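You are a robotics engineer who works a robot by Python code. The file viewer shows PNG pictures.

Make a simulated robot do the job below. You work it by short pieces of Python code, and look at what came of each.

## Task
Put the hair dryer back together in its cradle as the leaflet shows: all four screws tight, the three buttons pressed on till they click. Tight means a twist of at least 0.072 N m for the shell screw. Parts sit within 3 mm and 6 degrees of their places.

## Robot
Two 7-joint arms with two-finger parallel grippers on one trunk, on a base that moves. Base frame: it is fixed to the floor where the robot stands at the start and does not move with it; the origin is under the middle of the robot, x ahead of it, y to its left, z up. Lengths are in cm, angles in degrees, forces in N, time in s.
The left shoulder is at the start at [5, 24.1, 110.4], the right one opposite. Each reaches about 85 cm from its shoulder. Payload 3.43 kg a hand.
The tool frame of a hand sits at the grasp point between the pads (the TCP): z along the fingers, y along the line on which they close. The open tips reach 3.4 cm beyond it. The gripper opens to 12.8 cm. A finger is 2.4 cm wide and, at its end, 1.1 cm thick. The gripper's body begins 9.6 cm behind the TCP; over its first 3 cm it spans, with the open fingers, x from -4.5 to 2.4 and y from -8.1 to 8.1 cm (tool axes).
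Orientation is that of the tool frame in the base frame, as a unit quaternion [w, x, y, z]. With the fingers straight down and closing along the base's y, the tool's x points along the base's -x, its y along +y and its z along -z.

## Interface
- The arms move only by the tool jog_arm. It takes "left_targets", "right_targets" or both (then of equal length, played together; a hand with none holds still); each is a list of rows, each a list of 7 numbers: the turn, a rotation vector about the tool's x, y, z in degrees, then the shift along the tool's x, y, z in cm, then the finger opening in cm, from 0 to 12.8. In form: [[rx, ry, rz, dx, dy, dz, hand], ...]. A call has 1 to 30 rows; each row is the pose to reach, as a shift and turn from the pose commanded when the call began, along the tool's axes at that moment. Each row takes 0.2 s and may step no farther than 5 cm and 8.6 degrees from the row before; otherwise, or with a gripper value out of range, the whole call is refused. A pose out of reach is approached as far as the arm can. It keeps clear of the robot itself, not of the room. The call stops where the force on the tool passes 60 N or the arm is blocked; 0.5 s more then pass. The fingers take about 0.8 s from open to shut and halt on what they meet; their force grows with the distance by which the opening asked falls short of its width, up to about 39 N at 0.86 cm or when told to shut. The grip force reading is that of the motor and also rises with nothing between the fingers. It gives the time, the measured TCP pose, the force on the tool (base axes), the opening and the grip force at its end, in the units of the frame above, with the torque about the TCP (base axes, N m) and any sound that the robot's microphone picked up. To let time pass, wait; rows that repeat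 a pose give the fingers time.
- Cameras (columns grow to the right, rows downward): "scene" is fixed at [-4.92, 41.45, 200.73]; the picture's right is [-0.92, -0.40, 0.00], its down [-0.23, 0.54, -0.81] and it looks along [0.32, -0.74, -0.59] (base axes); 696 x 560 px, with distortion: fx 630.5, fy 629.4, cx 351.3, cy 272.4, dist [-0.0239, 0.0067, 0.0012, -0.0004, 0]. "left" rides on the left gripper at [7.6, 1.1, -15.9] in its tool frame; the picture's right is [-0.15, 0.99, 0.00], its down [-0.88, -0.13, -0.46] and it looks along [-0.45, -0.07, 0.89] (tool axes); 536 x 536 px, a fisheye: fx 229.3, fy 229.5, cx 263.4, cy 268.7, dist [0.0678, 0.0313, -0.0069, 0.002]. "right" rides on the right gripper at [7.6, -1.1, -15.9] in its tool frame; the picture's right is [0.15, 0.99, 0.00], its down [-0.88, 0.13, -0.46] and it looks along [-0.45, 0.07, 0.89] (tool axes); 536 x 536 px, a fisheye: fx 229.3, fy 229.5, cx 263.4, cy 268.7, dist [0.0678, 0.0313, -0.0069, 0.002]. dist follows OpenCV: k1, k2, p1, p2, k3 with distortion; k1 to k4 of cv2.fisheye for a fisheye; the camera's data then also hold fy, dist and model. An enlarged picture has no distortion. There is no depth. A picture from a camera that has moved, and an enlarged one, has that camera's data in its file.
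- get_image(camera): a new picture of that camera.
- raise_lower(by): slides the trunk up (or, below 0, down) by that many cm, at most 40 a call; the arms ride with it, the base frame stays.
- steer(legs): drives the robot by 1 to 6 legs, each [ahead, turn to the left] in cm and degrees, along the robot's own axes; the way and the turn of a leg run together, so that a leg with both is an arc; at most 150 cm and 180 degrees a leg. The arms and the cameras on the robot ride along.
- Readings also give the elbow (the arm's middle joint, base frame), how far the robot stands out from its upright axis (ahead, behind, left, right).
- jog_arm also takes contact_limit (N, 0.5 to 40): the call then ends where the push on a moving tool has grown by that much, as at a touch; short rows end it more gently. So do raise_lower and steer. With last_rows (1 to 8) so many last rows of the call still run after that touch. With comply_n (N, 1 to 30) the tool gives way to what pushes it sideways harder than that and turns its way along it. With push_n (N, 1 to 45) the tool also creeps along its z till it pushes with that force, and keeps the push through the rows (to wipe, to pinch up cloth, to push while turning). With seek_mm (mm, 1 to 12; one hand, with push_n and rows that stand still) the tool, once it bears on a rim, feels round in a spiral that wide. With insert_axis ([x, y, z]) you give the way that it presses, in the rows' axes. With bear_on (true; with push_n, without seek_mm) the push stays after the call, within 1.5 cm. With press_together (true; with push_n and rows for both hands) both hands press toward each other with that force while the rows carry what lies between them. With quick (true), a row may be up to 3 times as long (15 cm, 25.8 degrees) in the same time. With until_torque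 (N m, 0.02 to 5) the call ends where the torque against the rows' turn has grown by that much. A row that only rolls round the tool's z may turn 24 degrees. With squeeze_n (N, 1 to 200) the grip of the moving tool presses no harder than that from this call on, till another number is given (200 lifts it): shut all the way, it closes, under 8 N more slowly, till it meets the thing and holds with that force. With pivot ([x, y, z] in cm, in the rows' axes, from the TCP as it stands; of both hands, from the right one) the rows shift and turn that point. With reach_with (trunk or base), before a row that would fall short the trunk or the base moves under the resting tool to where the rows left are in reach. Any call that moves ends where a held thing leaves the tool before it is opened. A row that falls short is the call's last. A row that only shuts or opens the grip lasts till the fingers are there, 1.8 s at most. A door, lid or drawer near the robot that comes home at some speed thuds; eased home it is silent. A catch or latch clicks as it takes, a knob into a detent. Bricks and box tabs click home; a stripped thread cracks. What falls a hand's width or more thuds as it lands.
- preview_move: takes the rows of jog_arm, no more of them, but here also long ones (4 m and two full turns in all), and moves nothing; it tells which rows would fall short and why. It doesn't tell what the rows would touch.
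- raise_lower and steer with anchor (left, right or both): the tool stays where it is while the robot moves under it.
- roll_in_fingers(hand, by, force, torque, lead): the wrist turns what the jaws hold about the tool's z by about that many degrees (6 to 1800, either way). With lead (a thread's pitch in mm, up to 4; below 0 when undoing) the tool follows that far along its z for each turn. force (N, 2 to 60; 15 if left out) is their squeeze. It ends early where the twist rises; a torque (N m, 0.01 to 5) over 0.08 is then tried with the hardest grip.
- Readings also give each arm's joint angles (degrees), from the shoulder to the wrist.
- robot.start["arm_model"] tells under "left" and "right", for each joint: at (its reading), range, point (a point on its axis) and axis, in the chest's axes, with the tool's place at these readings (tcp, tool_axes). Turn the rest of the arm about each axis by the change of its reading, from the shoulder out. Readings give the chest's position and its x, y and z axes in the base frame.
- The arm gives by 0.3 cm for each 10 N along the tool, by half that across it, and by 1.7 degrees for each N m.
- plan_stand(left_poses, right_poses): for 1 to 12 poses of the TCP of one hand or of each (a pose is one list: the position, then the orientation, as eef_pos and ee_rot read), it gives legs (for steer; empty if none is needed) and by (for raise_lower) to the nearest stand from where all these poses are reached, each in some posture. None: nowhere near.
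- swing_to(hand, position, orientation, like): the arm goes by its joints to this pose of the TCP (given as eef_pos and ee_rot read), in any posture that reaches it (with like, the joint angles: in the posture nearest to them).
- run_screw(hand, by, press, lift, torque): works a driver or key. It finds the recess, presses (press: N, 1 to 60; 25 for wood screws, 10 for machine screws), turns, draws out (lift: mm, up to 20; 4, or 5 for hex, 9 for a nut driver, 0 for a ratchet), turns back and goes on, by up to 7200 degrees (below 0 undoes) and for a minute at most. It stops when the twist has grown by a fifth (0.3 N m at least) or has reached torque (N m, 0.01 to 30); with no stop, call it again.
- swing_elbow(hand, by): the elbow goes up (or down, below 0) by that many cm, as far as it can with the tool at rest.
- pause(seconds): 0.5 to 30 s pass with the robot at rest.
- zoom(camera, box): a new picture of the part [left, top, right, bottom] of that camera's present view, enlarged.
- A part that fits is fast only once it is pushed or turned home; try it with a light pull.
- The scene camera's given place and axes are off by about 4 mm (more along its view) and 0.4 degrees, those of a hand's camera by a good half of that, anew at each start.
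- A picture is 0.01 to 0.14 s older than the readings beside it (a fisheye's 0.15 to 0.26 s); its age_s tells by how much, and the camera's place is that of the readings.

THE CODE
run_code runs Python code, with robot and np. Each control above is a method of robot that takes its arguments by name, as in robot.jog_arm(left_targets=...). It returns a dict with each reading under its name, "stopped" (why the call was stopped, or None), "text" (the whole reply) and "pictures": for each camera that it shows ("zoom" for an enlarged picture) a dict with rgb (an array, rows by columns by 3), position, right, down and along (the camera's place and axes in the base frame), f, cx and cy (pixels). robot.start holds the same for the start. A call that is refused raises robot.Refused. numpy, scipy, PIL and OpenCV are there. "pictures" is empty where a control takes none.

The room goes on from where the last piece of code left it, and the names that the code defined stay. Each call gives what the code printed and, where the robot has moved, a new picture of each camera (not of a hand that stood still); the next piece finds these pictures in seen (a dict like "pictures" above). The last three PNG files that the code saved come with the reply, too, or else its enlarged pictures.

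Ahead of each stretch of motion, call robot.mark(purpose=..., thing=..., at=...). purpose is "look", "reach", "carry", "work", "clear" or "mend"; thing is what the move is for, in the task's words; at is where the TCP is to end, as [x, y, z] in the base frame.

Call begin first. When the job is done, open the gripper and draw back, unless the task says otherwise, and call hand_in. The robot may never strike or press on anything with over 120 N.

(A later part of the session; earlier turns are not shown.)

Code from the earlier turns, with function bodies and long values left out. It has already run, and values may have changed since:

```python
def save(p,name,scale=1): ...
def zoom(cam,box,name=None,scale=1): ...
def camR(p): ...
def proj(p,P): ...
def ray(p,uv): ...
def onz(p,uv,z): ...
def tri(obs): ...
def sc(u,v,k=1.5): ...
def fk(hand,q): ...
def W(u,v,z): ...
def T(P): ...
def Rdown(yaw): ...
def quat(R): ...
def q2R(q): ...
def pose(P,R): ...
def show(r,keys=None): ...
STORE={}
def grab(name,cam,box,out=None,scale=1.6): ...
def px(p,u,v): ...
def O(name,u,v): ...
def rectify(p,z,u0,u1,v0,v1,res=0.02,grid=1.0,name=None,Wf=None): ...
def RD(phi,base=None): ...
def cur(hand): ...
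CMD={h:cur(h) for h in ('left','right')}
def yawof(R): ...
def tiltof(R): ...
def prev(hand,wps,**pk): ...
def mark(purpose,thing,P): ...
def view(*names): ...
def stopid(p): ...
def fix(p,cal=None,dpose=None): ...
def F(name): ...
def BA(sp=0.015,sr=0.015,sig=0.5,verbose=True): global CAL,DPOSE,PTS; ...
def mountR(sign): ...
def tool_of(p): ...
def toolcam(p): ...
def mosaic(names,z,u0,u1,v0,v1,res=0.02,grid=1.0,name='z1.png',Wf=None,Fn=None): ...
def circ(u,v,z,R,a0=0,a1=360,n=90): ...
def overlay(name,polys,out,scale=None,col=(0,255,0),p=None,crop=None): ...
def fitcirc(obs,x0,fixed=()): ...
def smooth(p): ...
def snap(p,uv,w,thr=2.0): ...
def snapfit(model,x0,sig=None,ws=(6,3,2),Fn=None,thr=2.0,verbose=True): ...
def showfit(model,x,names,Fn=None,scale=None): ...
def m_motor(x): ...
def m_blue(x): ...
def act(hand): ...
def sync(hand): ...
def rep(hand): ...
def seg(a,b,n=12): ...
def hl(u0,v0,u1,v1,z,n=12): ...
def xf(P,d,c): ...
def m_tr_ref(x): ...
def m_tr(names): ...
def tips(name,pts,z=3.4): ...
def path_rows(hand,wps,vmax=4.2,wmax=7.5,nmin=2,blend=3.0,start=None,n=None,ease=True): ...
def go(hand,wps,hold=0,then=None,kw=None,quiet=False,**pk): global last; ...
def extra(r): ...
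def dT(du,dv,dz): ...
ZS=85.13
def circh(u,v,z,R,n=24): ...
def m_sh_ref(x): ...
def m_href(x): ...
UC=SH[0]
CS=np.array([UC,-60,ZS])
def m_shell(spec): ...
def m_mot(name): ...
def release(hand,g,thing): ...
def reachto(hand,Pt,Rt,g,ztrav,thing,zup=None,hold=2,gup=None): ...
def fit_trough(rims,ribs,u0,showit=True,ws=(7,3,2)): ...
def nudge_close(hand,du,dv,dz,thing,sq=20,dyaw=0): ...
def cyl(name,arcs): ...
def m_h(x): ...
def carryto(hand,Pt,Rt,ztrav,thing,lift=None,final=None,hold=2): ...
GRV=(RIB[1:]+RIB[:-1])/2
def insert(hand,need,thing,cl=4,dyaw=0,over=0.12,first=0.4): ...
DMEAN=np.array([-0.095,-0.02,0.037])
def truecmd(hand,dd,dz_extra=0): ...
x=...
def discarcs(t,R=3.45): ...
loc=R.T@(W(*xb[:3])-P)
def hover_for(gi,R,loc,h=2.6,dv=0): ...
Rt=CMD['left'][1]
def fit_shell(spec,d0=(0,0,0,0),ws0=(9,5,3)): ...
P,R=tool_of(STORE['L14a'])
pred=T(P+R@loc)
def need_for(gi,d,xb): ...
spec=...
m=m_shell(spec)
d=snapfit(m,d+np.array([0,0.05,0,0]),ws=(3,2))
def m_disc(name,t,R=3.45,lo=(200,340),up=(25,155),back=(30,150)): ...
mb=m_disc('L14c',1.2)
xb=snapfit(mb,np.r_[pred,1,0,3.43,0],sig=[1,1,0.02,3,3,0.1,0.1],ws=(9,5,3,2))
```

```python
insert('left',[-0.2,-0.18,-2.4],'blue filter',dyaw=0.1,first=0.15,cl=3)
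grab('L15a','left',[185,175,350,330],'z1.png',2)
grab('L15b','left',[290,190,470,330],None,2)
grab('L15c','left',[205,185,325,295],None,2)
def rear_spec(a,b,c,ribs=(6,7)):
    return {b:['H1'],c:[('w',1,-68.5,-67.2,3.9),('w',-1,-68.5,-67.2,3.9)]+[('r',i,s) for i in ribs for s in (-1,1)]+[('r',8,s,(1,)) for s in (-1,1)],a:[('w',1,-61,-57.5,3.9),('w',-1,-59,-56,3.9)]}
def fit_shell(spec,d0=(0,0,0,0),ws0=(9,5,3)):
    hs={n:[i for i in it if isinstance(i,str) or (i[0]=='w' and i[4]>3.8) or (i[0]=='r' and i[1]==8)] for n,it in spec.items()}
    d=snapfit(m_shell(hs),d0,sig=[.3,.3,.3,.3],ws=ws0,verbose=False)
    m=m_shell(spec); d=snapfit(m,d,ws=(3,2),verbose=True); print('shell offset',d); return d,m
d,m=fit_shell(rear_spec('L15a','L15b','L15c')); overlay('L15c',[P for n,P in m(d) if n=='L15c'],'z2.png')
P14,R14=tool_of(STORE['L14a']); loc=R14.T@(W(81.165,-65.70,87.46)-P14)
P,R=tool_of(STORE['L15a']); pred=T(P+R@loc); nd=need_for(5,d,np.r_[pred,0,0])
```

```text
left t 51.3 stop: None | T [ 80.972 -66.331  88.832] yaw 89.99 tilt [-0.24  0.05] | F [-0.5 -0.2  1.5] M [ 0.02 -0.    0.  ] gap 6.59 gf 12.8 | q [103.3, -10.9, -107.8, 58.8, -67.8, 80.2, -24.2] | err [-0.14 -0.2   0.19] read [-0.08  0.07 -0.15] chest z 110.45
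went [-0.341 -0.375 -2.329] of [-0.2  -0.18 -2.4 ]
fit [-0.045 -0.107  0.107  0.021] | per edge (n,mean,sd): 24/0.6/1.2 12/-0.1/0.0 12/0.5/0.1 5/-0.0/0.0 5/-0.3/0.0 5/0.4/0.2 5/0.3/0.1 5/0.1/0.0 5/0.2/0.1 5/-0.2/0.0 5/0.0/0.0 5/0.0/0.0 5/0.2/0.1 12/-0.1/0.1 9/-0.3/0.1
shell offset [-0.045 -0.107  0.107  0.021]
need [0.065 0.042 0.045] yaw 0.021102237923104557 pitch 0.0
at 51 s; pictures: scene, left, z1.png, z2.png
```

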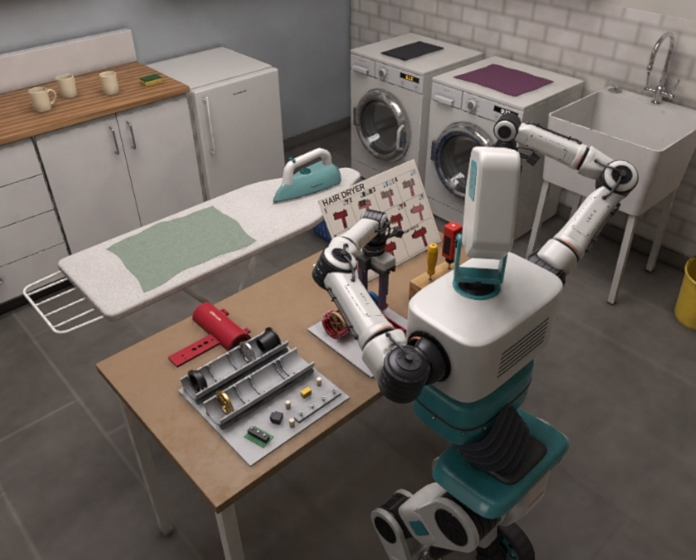

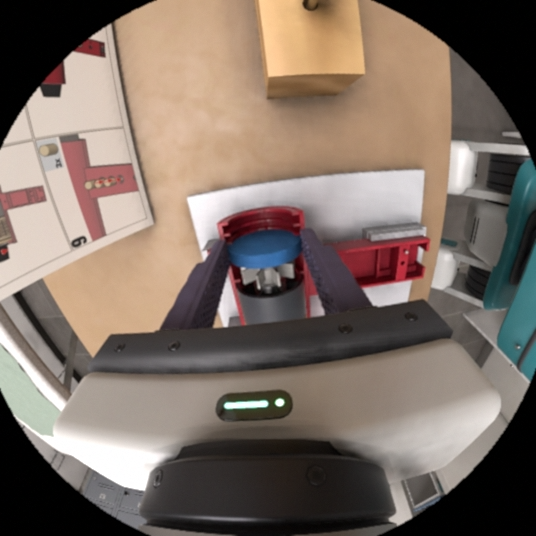

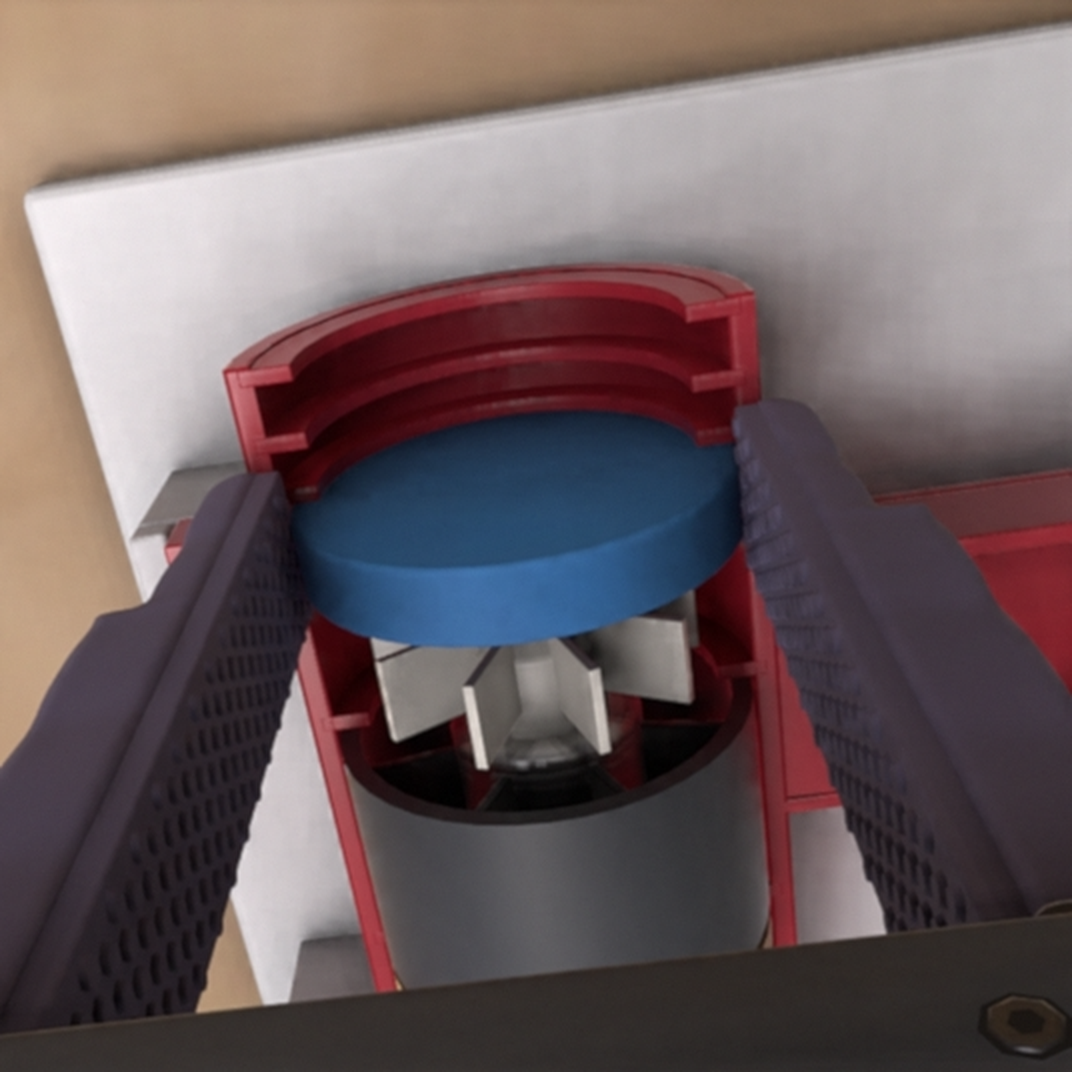

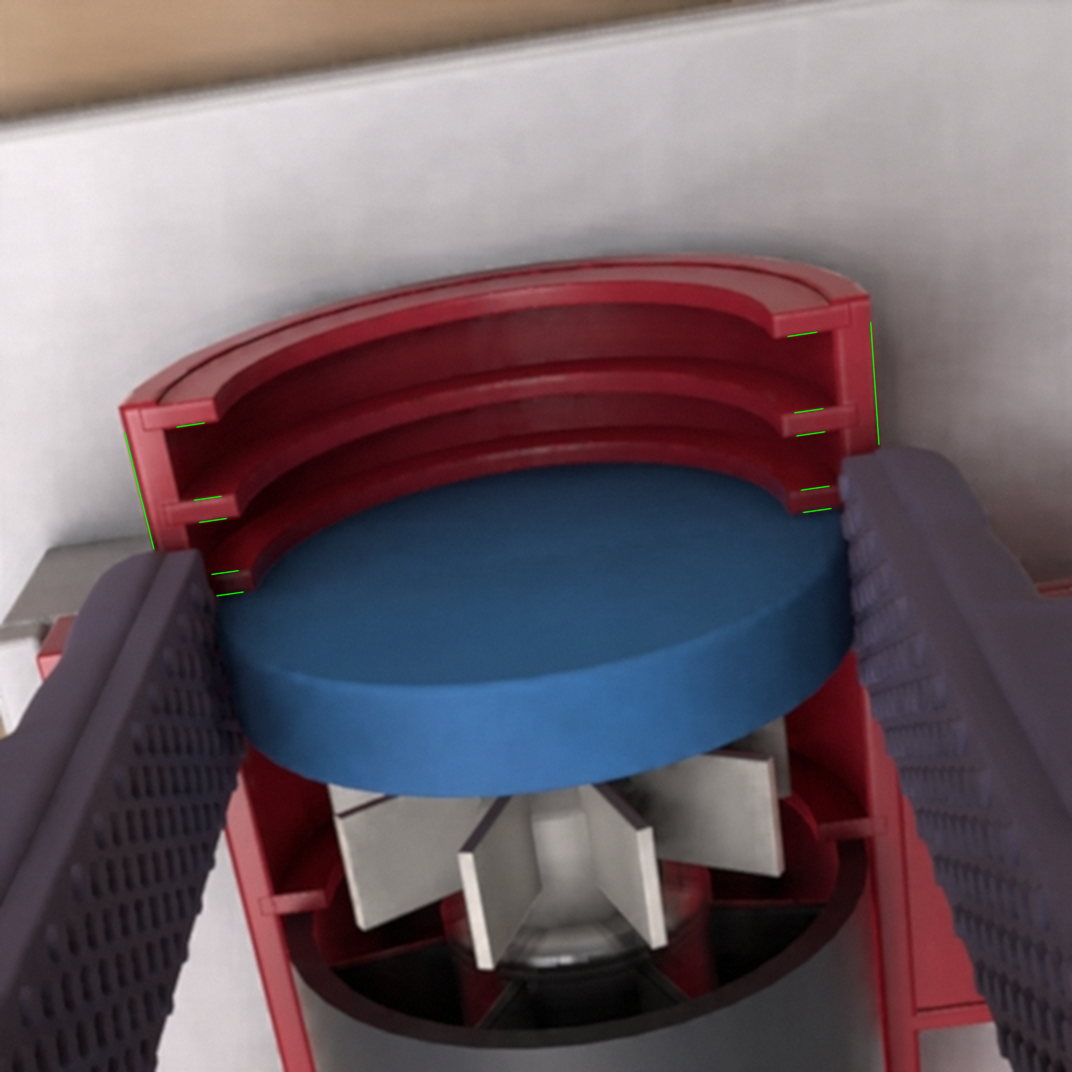

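```python
truecmd('left',d[:3]-DMEAN,-0.05)
release('left',7.8,'blue filter')
reachto('left',W(77.51,-12.06,88.42),RD(90),7.8,94.0,'gold grille')
grab('L16a','left',[185,175,350,330],'z1.png',2)
grab('L16b','left',[195,90,320,210],None,2)
grab('L16pcb','left',[325,130,420,260],'z2.png',2)
grab('L16ring','left',[110,180,215,290],'z3.png',2)
x=fit_trough([('L16a',-17,-13.6,(3.509,3.901)),('L16b',-22,-18,(3.509,3.901))],[('L16a',-13.06,(-1,1)),('L16a',-17.62,(-1,1)),('L16b',-22.2,(-1,1))],77.39,ws=(4,3,2),showit=False)
```

```text
left t 56.9 stop: None | T [ 77.269 -12.082  88.489] yaw 90.27 tilt [-0.23  0.1 ] | F [ 0.8  0.2 -0.2] M [-0.03  0.03  0.  ] gap 7.77 gf 0.1 | q [117.2, 71.1, -121.1, 94.5, -81.9, 84.5, -68.9] | err [-0.24 -0.02  0.07] read [-0.04 -0.05  0.01] chest z 110.42
   > left_mean force: [0.16, 0.03, -0.11]
   > right_mean force: [-0.4, 0.48, -0.12]
fit [ 77.361  84.74   -0.069 -13.02  -17.576 -22.143] | per edge (n,mean,sd): 20/-0.3/0.1 20/0.3/0.1 20/0.0/0.0 20/0.0/0.1 20/-0.5/0.1 20/0.4/0.0 20/0.1/0.1 20/-0.1/0.0 6/0.0/0.1 6/0.2/0.0 6/0.2/0.0 6/0.0/0.1 6/-0.0/0.0 6/0.1/0.0 6/-0.1/0.1 6/0.2/0.0 6/-0.4/0.1 6/0.1/0.0 6/-0.1/0.0 6/-0.2/0.1
at 57 s; pictures: scene, left, z1.png, z2.png, z3.png
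```

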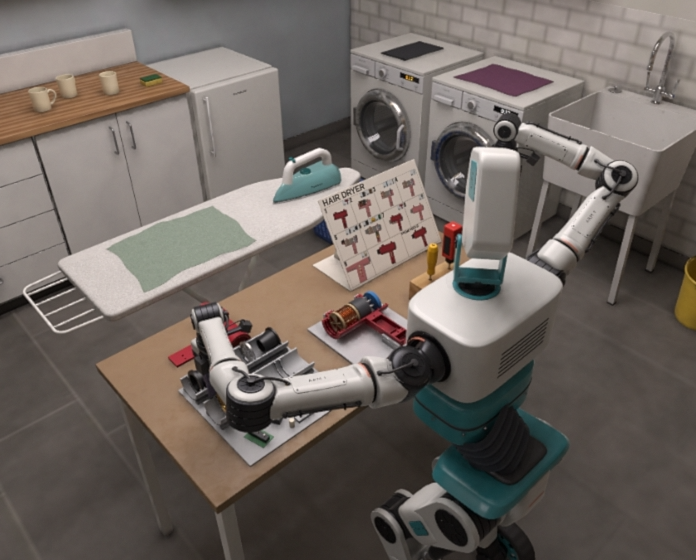

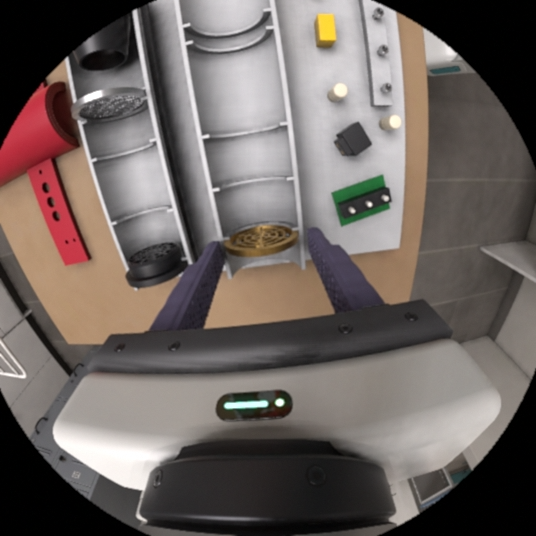

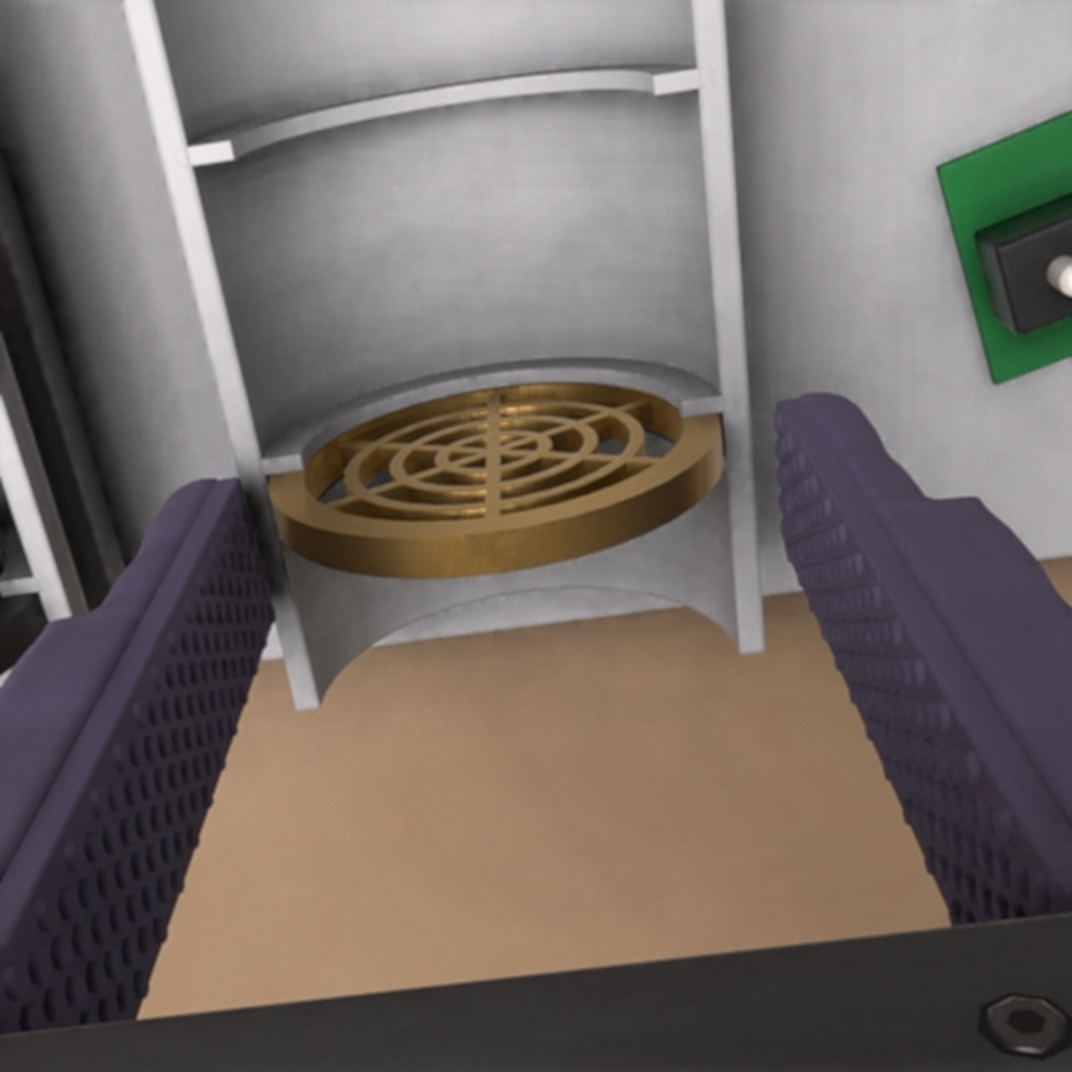

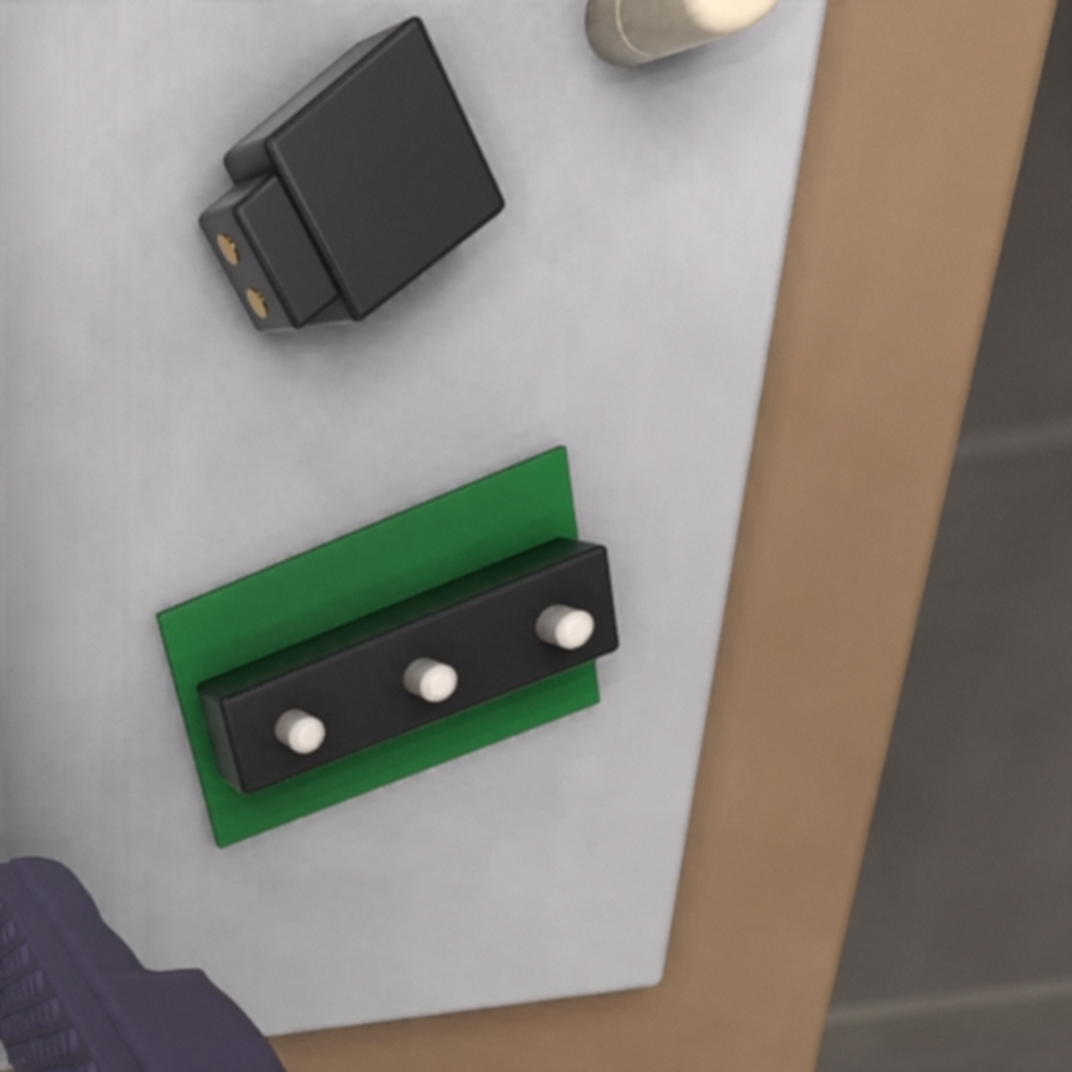

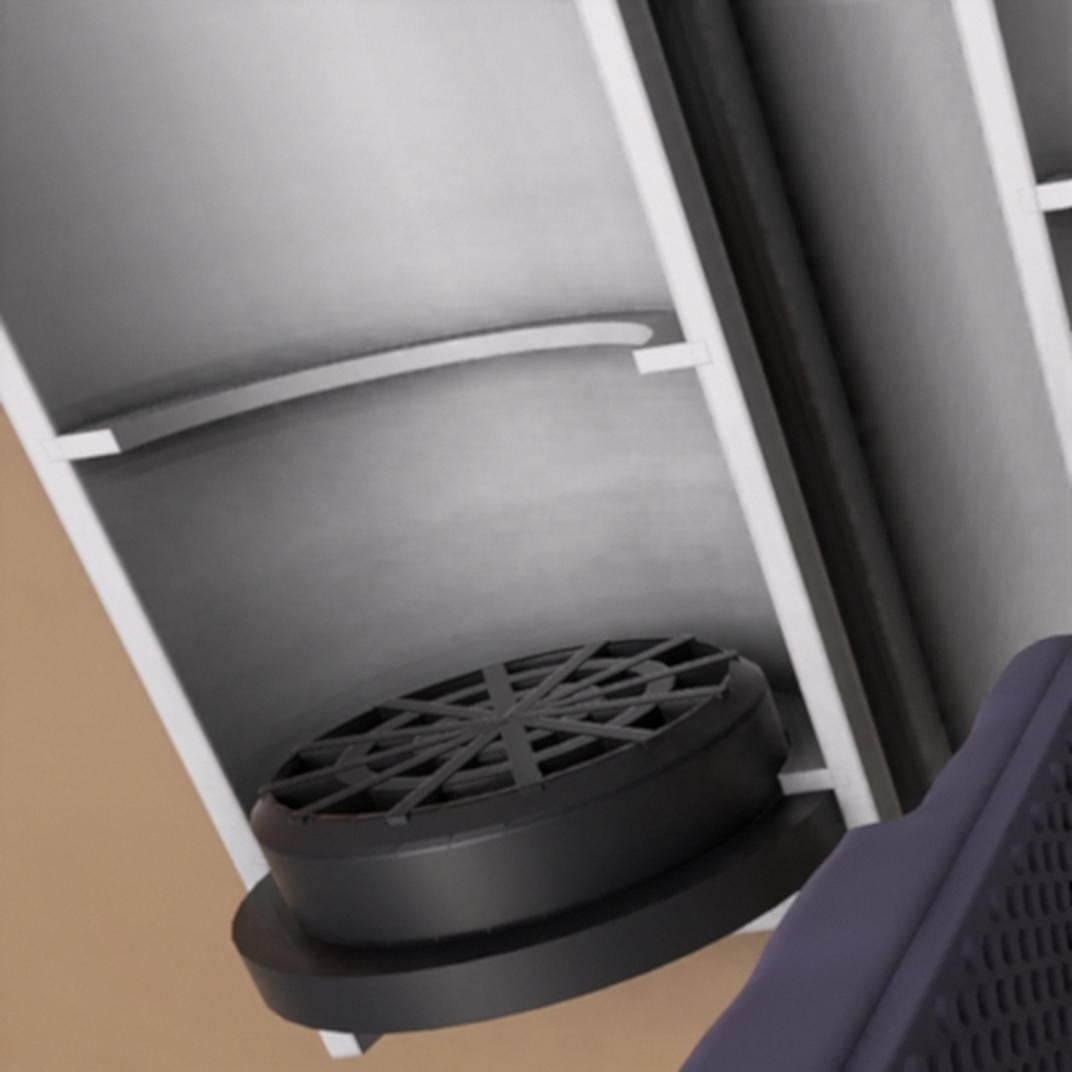

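```python
nudge_close('left',0.2,0.02,-0.22,'gold grille',sq=15,dyaw=-0.3)
grab('L17a','left',[185,175,350,330],None,2)
grab('L17b','left',[195,90,320,210],None,2)
grab('L17c','left',[210,190,320,295],None,2)
x=fit_trough([('L17a',-17,-13.6,(3.509,3.901)),('L17b',-22,-18,(3.509,3.901))],[('L17a',-13.03,(-1,1)),('L17a',-17.6,(-1,1)),('L17b',-22.15,(-1,1))],77.39,ws=(4,3,2),showit=False)
def m_gold(name):
    return lambda x: cyl(name,[(-0.3,3.45,25,155),(0.3+x[6],3.45,30,150),(-0.3,x[5],20,160),(-0.3,x[7],10,170),(-0.3,x[7],190,350)])(x[:5])
mg=m_gold('L17c')
xg=snapfit(mg,[x[0],x[3]+0.478,x[1]-0.06,0,x[2],2.9,0,2.3],sig=[1,1,0.02,2,2,.2,.03,.2],ws=(5,3,2)); showfit(mg,xg,['L17c'])
```

```text
left t 58.5 stop: None | T [ 77.542 -11.993  88.129] yaw 90.06 tilt [-0.07 -0.07] | F [-0.2 -0.4 -0.6] M [0.01 0.   0.03] gap 6.65 gf 13.5 | q [116.6, 71.0, -121.0, 94.0, -81.9, 83.8, -69.5] | err [ 0.07  0.07 -0.14] read [-0.17 -0.02 -0.03] chest z 110.42
fit [ 77.423  84.674  -0.067 -12.991 -17.545 -22.111] | per edge (n,mean,sd): 20/-0.3/0.0 20/0.3/0.1 20/0.1/0.0 20/0.0/0.1 20/-0.6/0.1 20/0.4/0.0 19/0.1/0.0 20/-0.1/0.1 6/-0.0/0.0 6/0.1/0.0 6/0.2/0.0 6/-0.1/0.1 6/-0.0/0.0 6/0.1/0.0 6/-0.1/0.0 6/0.2/0.0 6/-0.4/0.0 6/0.1/0.1 6/-0.1/0.0 6/-0.1/0.1
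fit [ 77.414 -12.413  84.478   0.665  -0.075   2.878  -0.006   2.267] | per edge (n,mean,sd): 39/-0.0/0.1 40/0.0/0.2 38/0.1/0.2 25/0.1/0.7 38/0.1/0.1
at 59 s; pictures: scene, left, z1.png
```

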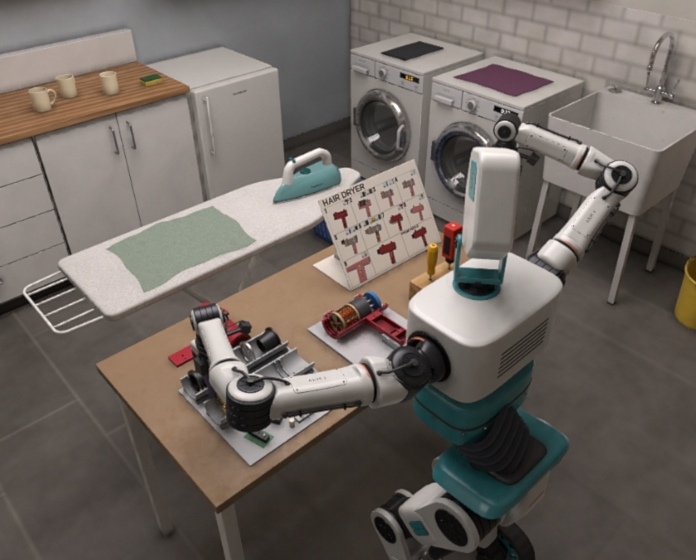

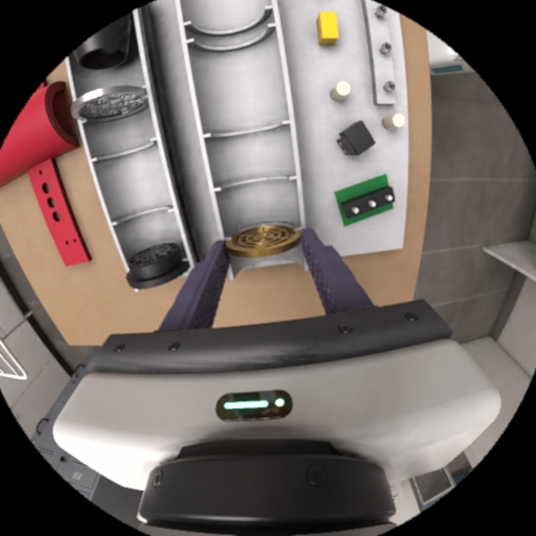

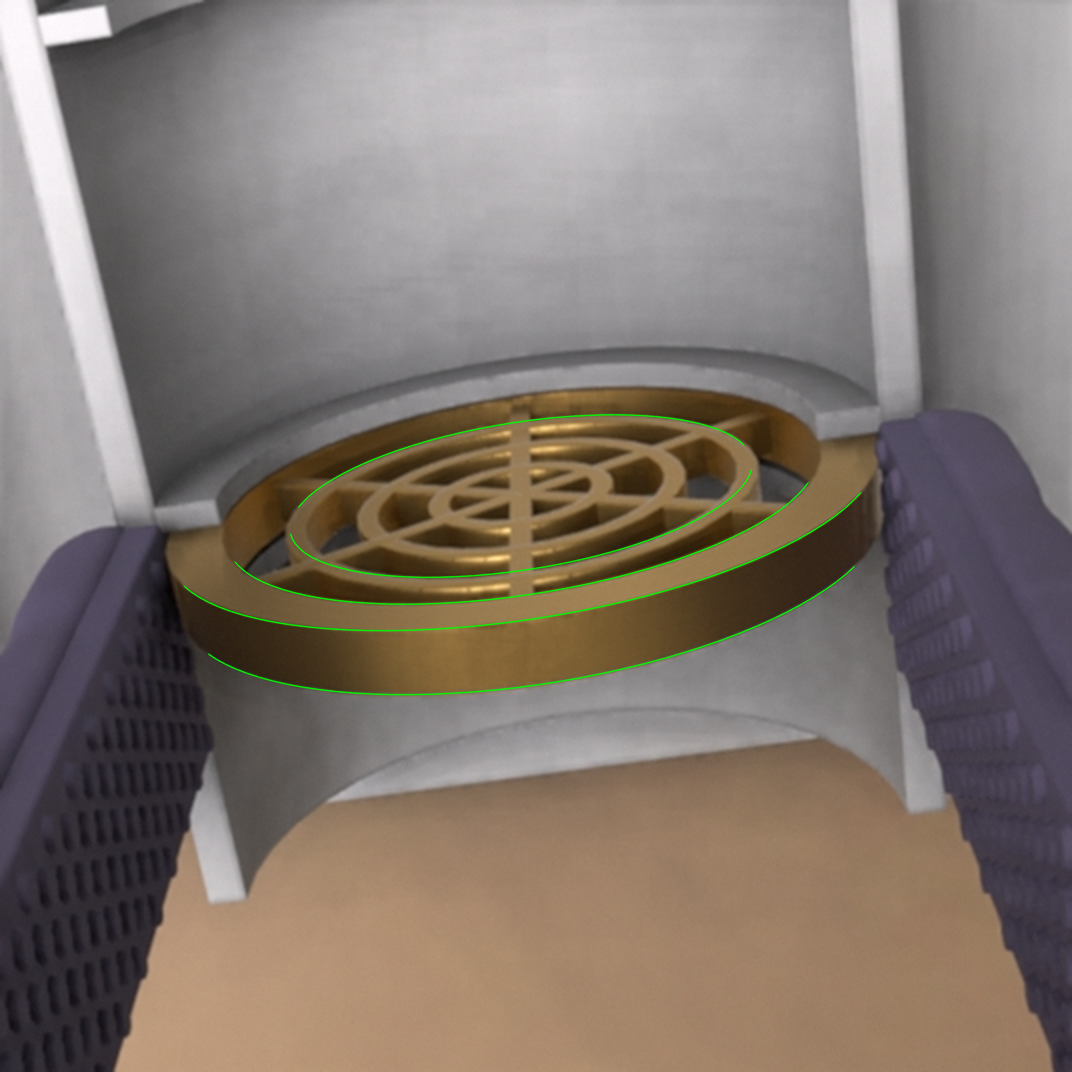

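```python
truecmd('left',[x[0]-77.39,x[3]+13.02,x[1]-84.7])
zaxis=x[1]-0.07; P17,R17=tool_of(STORE['L17c']); loc0=R17.T@(W(x[0],x[3]+0.478,zaxis)-P17)
P0,R0=CMD['left']; mark('carry','gold grille',W(80.95,-50.7,88.7))
go('left',[(P0+dT(0,0,3.2),R0,0,1.6)],hold=1)
grab('L18c','left',[210,190,320,295],None,2)
P,R=tool_of(STORE['L18c']); pred=T(P+R@loc0); print(pred)
def m_ringdisc(name,t,ri):
    return lambda x: cyl(name,[(-t/2,x[5],25,155),(t/2+x[6],x[5],30,150),(-t/2,x[7],20,160),(-t/2,x[5],200,340),(-t/2,x[7],200,340)])(x[:5])
mg=m_ringdisc('L18c',0.6,2.9)
xg=snapfit(mg,np.r_[pred,0,0,3.45,0,2.88],sig=[1,1,0.005,2,2,.05,.03,.1],ws=(5,3,2)); showfit(mg,xg,['L18c'])
loc=R.T@(W(*xg[:3])-P); print(loc,loc0)
```

```text
left t 60.0 stop: None | T [ 77.528 -12.032  91.538] yaw 90.09 tilt [-0.13 -0.15] | F [ 0.7 -0.3 -0.3] M [-0.02  0.01 -0.03] gap 6.65 gf 12.6 | q [119.3, 70.9, -118.7, 93.4, -80.7, 88.8, -69.8] | err [ 0.02 -0.01  0.18] read [-0.11  0.08 -0.15] chest z 110.42
[ 77.406 -12.556  88.014]
fit [ 77.387 -12.551  88.014  -0.422  -0.043   3.457  -0.009   2.897] | per edge (n,mean,sd): 40/0.0/0.2 40/0.0/0.3 39/-0.0/0.2 31/-0.3/0.3 40/0.1/0.1
[0.51  0.134 3.526] [0.516 0.114 3.526]
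at 60 s; pictures: scene, left, z1.png
```

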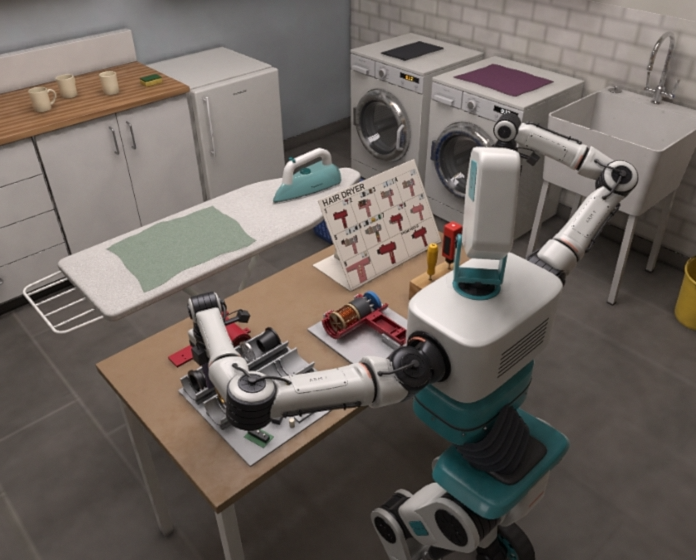

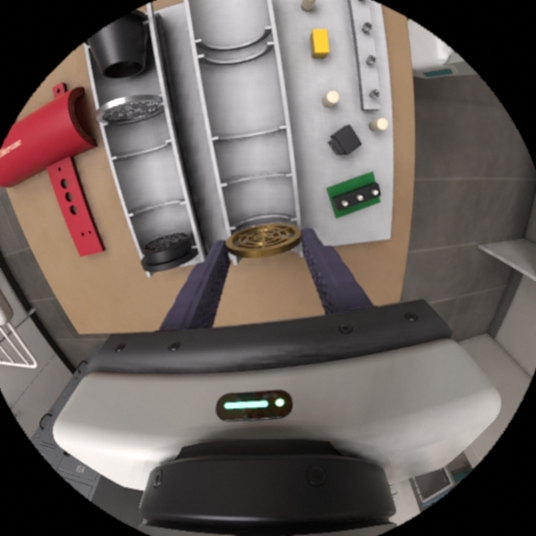

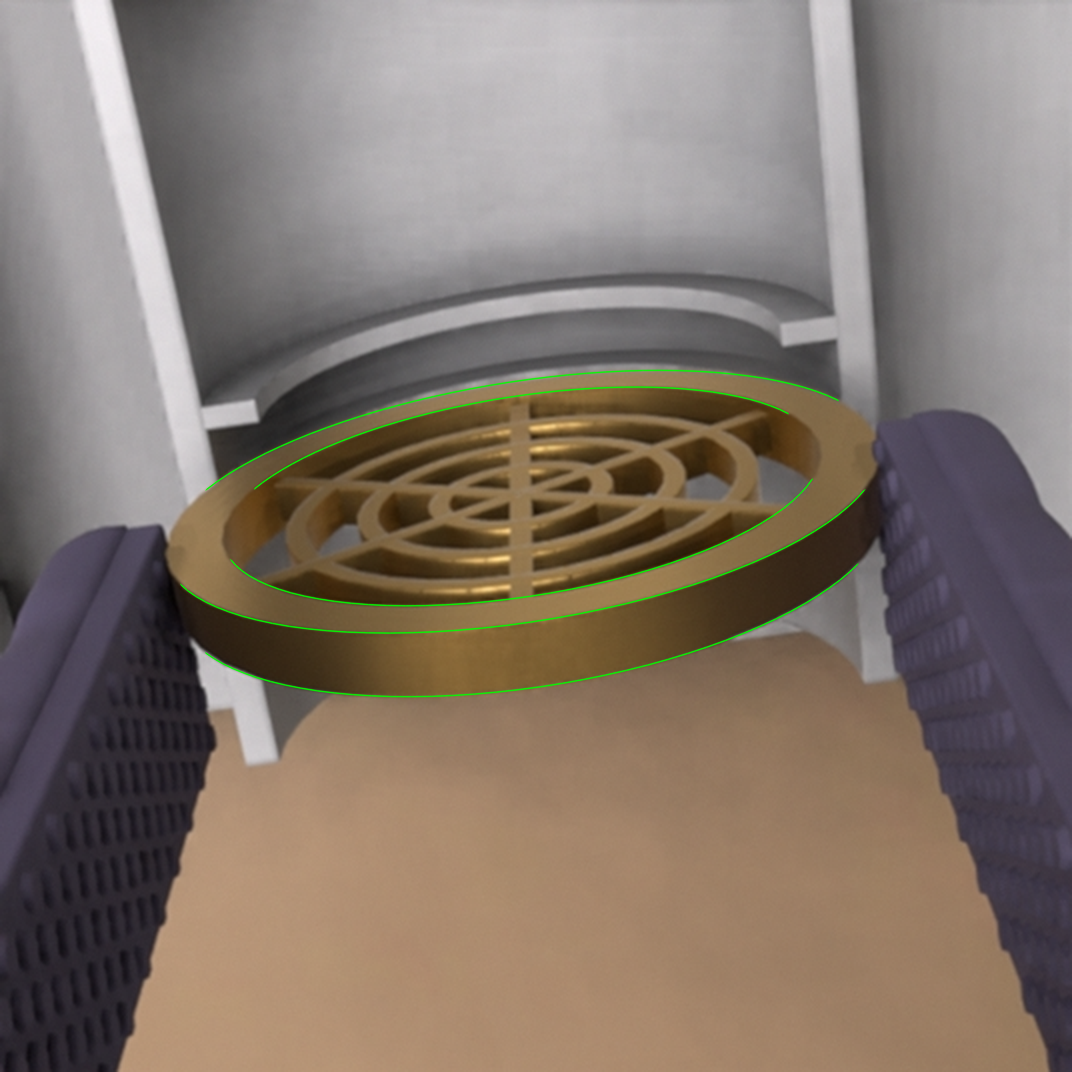

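```python
Rt=CMD['left'][1]; Rg=R.copy(); pitch_g=xg[3]; yaw_g=xg[4]
carryto('left',hover_for(1,Rt,loc,h=2.7,dv=0.1),Rt,97.0,'gold grille')
grab('L19a','left',[185,150,350,300],'z1.png',2)
grab('L19b','left',[275,70,440,200],'z2.png',2)
grab('L19c','left',[170,55,320,190],'z3.png',2)
grab('L19d','left',[210,190,320,295],None,2)
```

```text
left t 63.7 stop: None | T [ 80.758 -50.719  91.216] yaw 89.96 tilt [-0.14 -0.09] | F [0.1 0.1 0.1] M [ 0.   -0.03 -0.02] gap 6.65 gf 13.1 | q [111.0, 17.0, -110.6, 86.8, -68.6, 77.8, -26.0] | err [-0.22 -0.06 -0.12] read [-0.04  0.17  0.03] chest z 110.19
   > left_mean force: [0.18, -0.47, 0.2]
   > right_mean force: [0.3, -0.26, 0.4]
at 64 s; pictures: scene, left, z1.png, z2.png, z3.png
```

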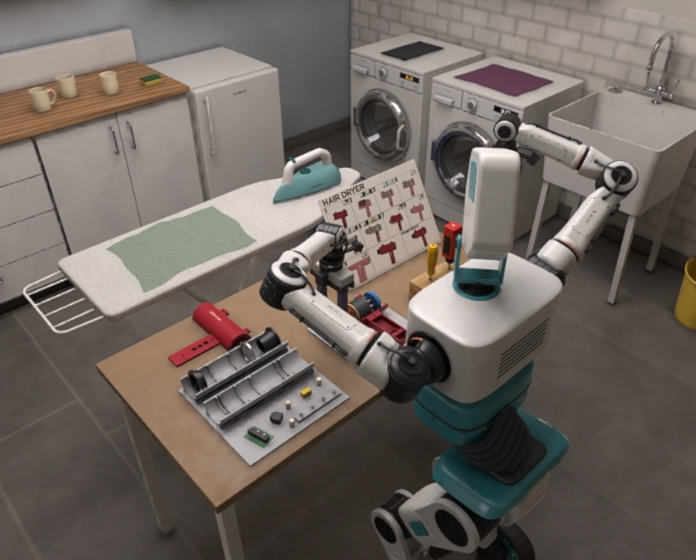

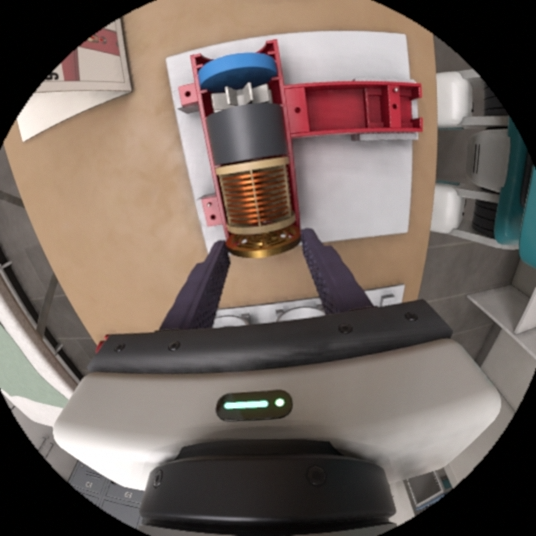

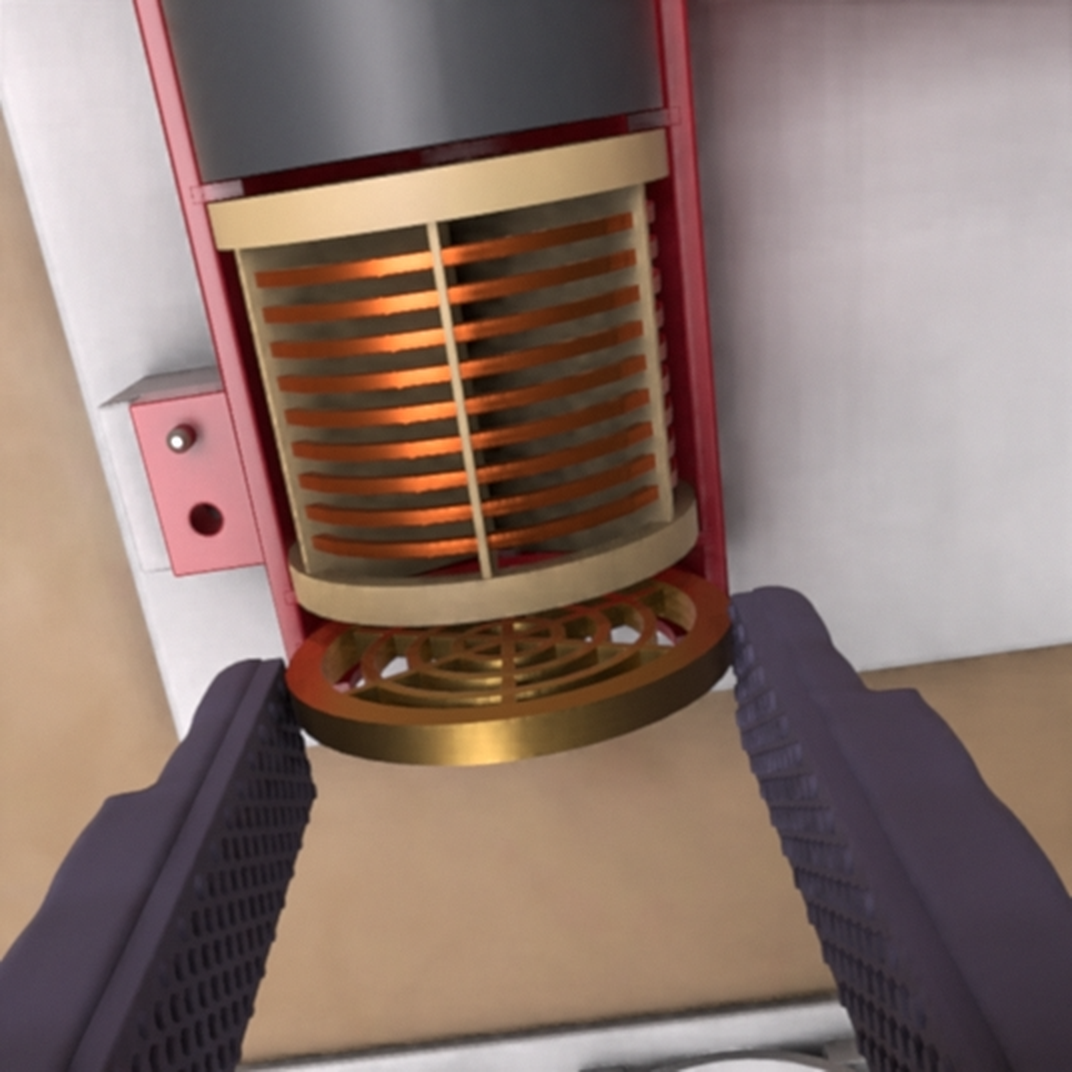

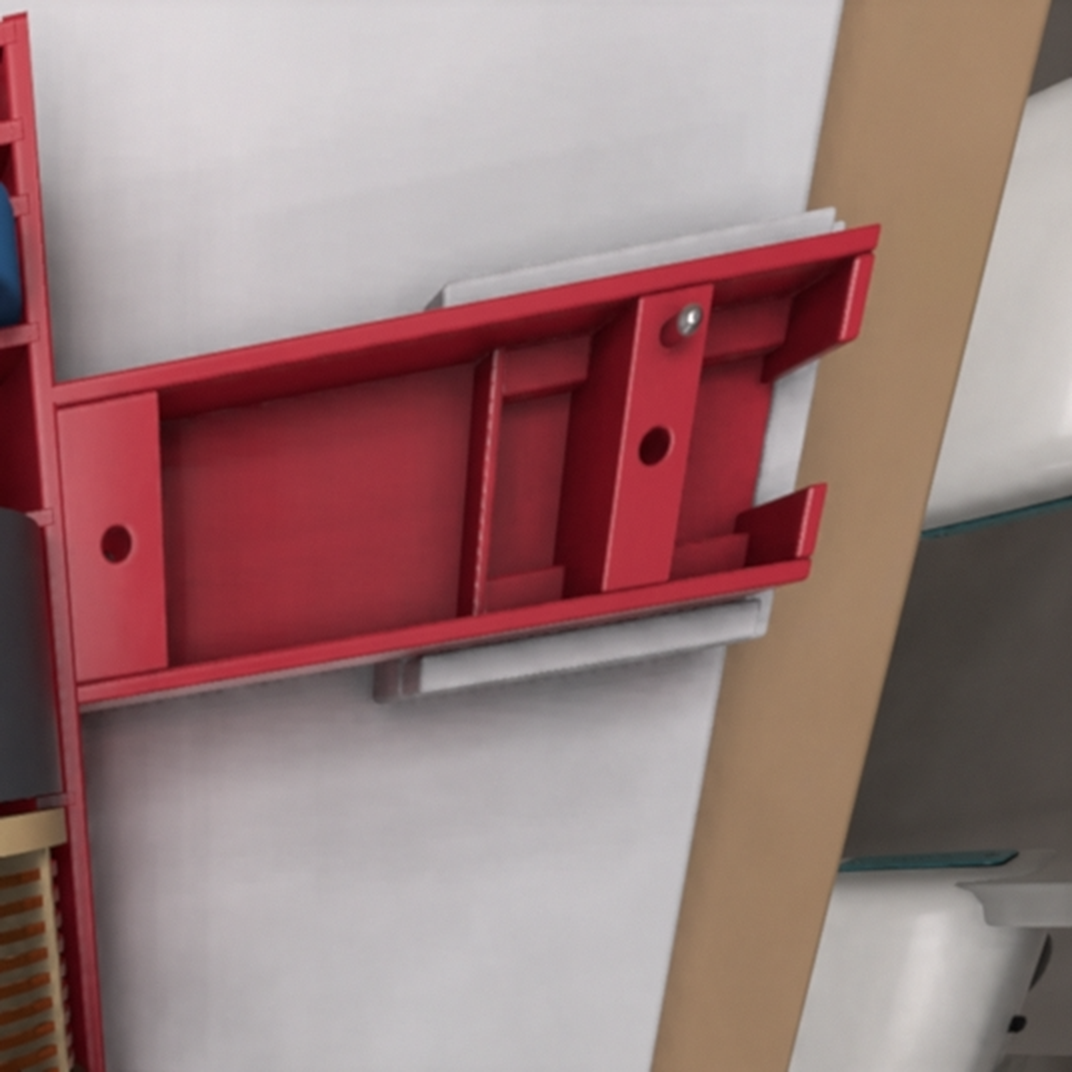

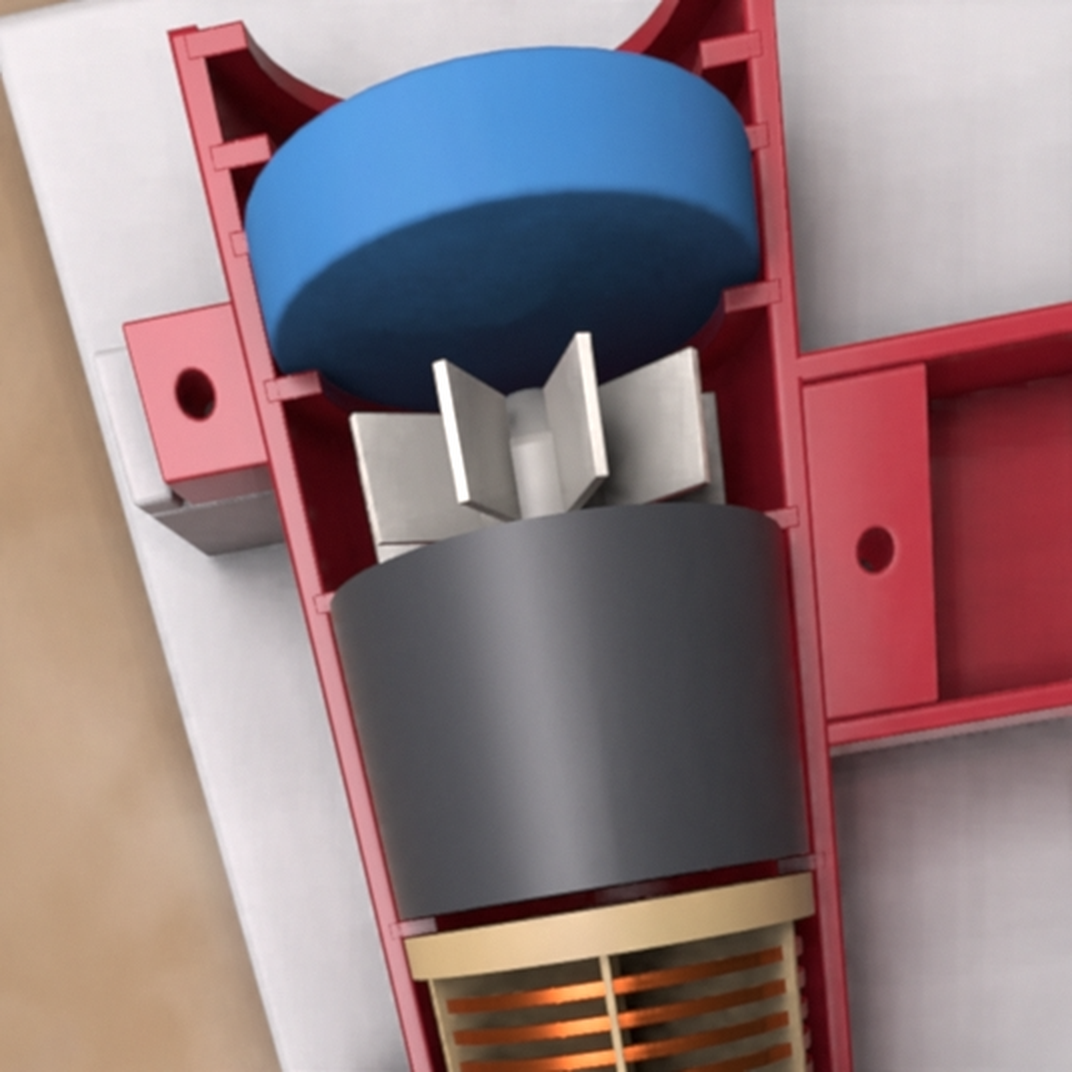

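```python
def front_spec(a,b,c):
    return {a:['H4',('w',1,-60,-56.6,3.9),('w',-1,-59,-52,3.9),('w',1,-51.9,-51,3.9)],b:['H1','H2'],c:['H3','H2',('r',5,1),('r',5,-1)]}
d,m=fit_shell(front_spec('L19a','L19b','L19c')); showfit(m,d,['L19a'])
print('H4 alone',snapfit(m_shell({'L19a':['H4']}),d,sig=[1,1,0.001,0.001],ws=(3,2),verbose=False))
P,R=tool_of(STORE['L19d']); pred=T(P+R@loc); print(pred)
mg=lambda x: cyl('L19d',[(-0.3,3.457,25,155),(0.291,3.457,30,150),(-0.3,2.897,20,160)])(x)
xg=snapfit(mg,np.r_[pred,pitch_g,0],sig=[1,1,0.005,0.05,2],ws=(3,2))
nd=need_for(1,d,xg)
```

```text
fit [-0.217 -0.101 -0.029 -0.192] | per edge (n,mean,sd): 24/-0.1/0.5 12/-0.7/0.0 9/-0.1/0.1 12/-0.5/0.1 24/0.4/0.4 24/-0.2/0.3 24/-0.4/0.2 24/-0.3/0.4 5/0.3/0.3 5/0.0/0.1 5/-0.0/0.1 5/0.1/0.0
shell offset [-0.217 -0.101 -0.029 -0.192]
H4 alone [-0.231 -0.102 -0.029 -0.192]
[ 80.615 -51.234  87.691]
fit [ 80.615 -51.235  87.691  -0.416  -0.185] | per edge (n,mean,sd): 40/0.1/0.1 40/0.0/0.3 34/-0.1/0.3
need [ 0.13  -0.115 -2.65 ] yaw -0.006839653779813548 pitch -0.41635529876180977
at 64 s; pictures: z1.png
```

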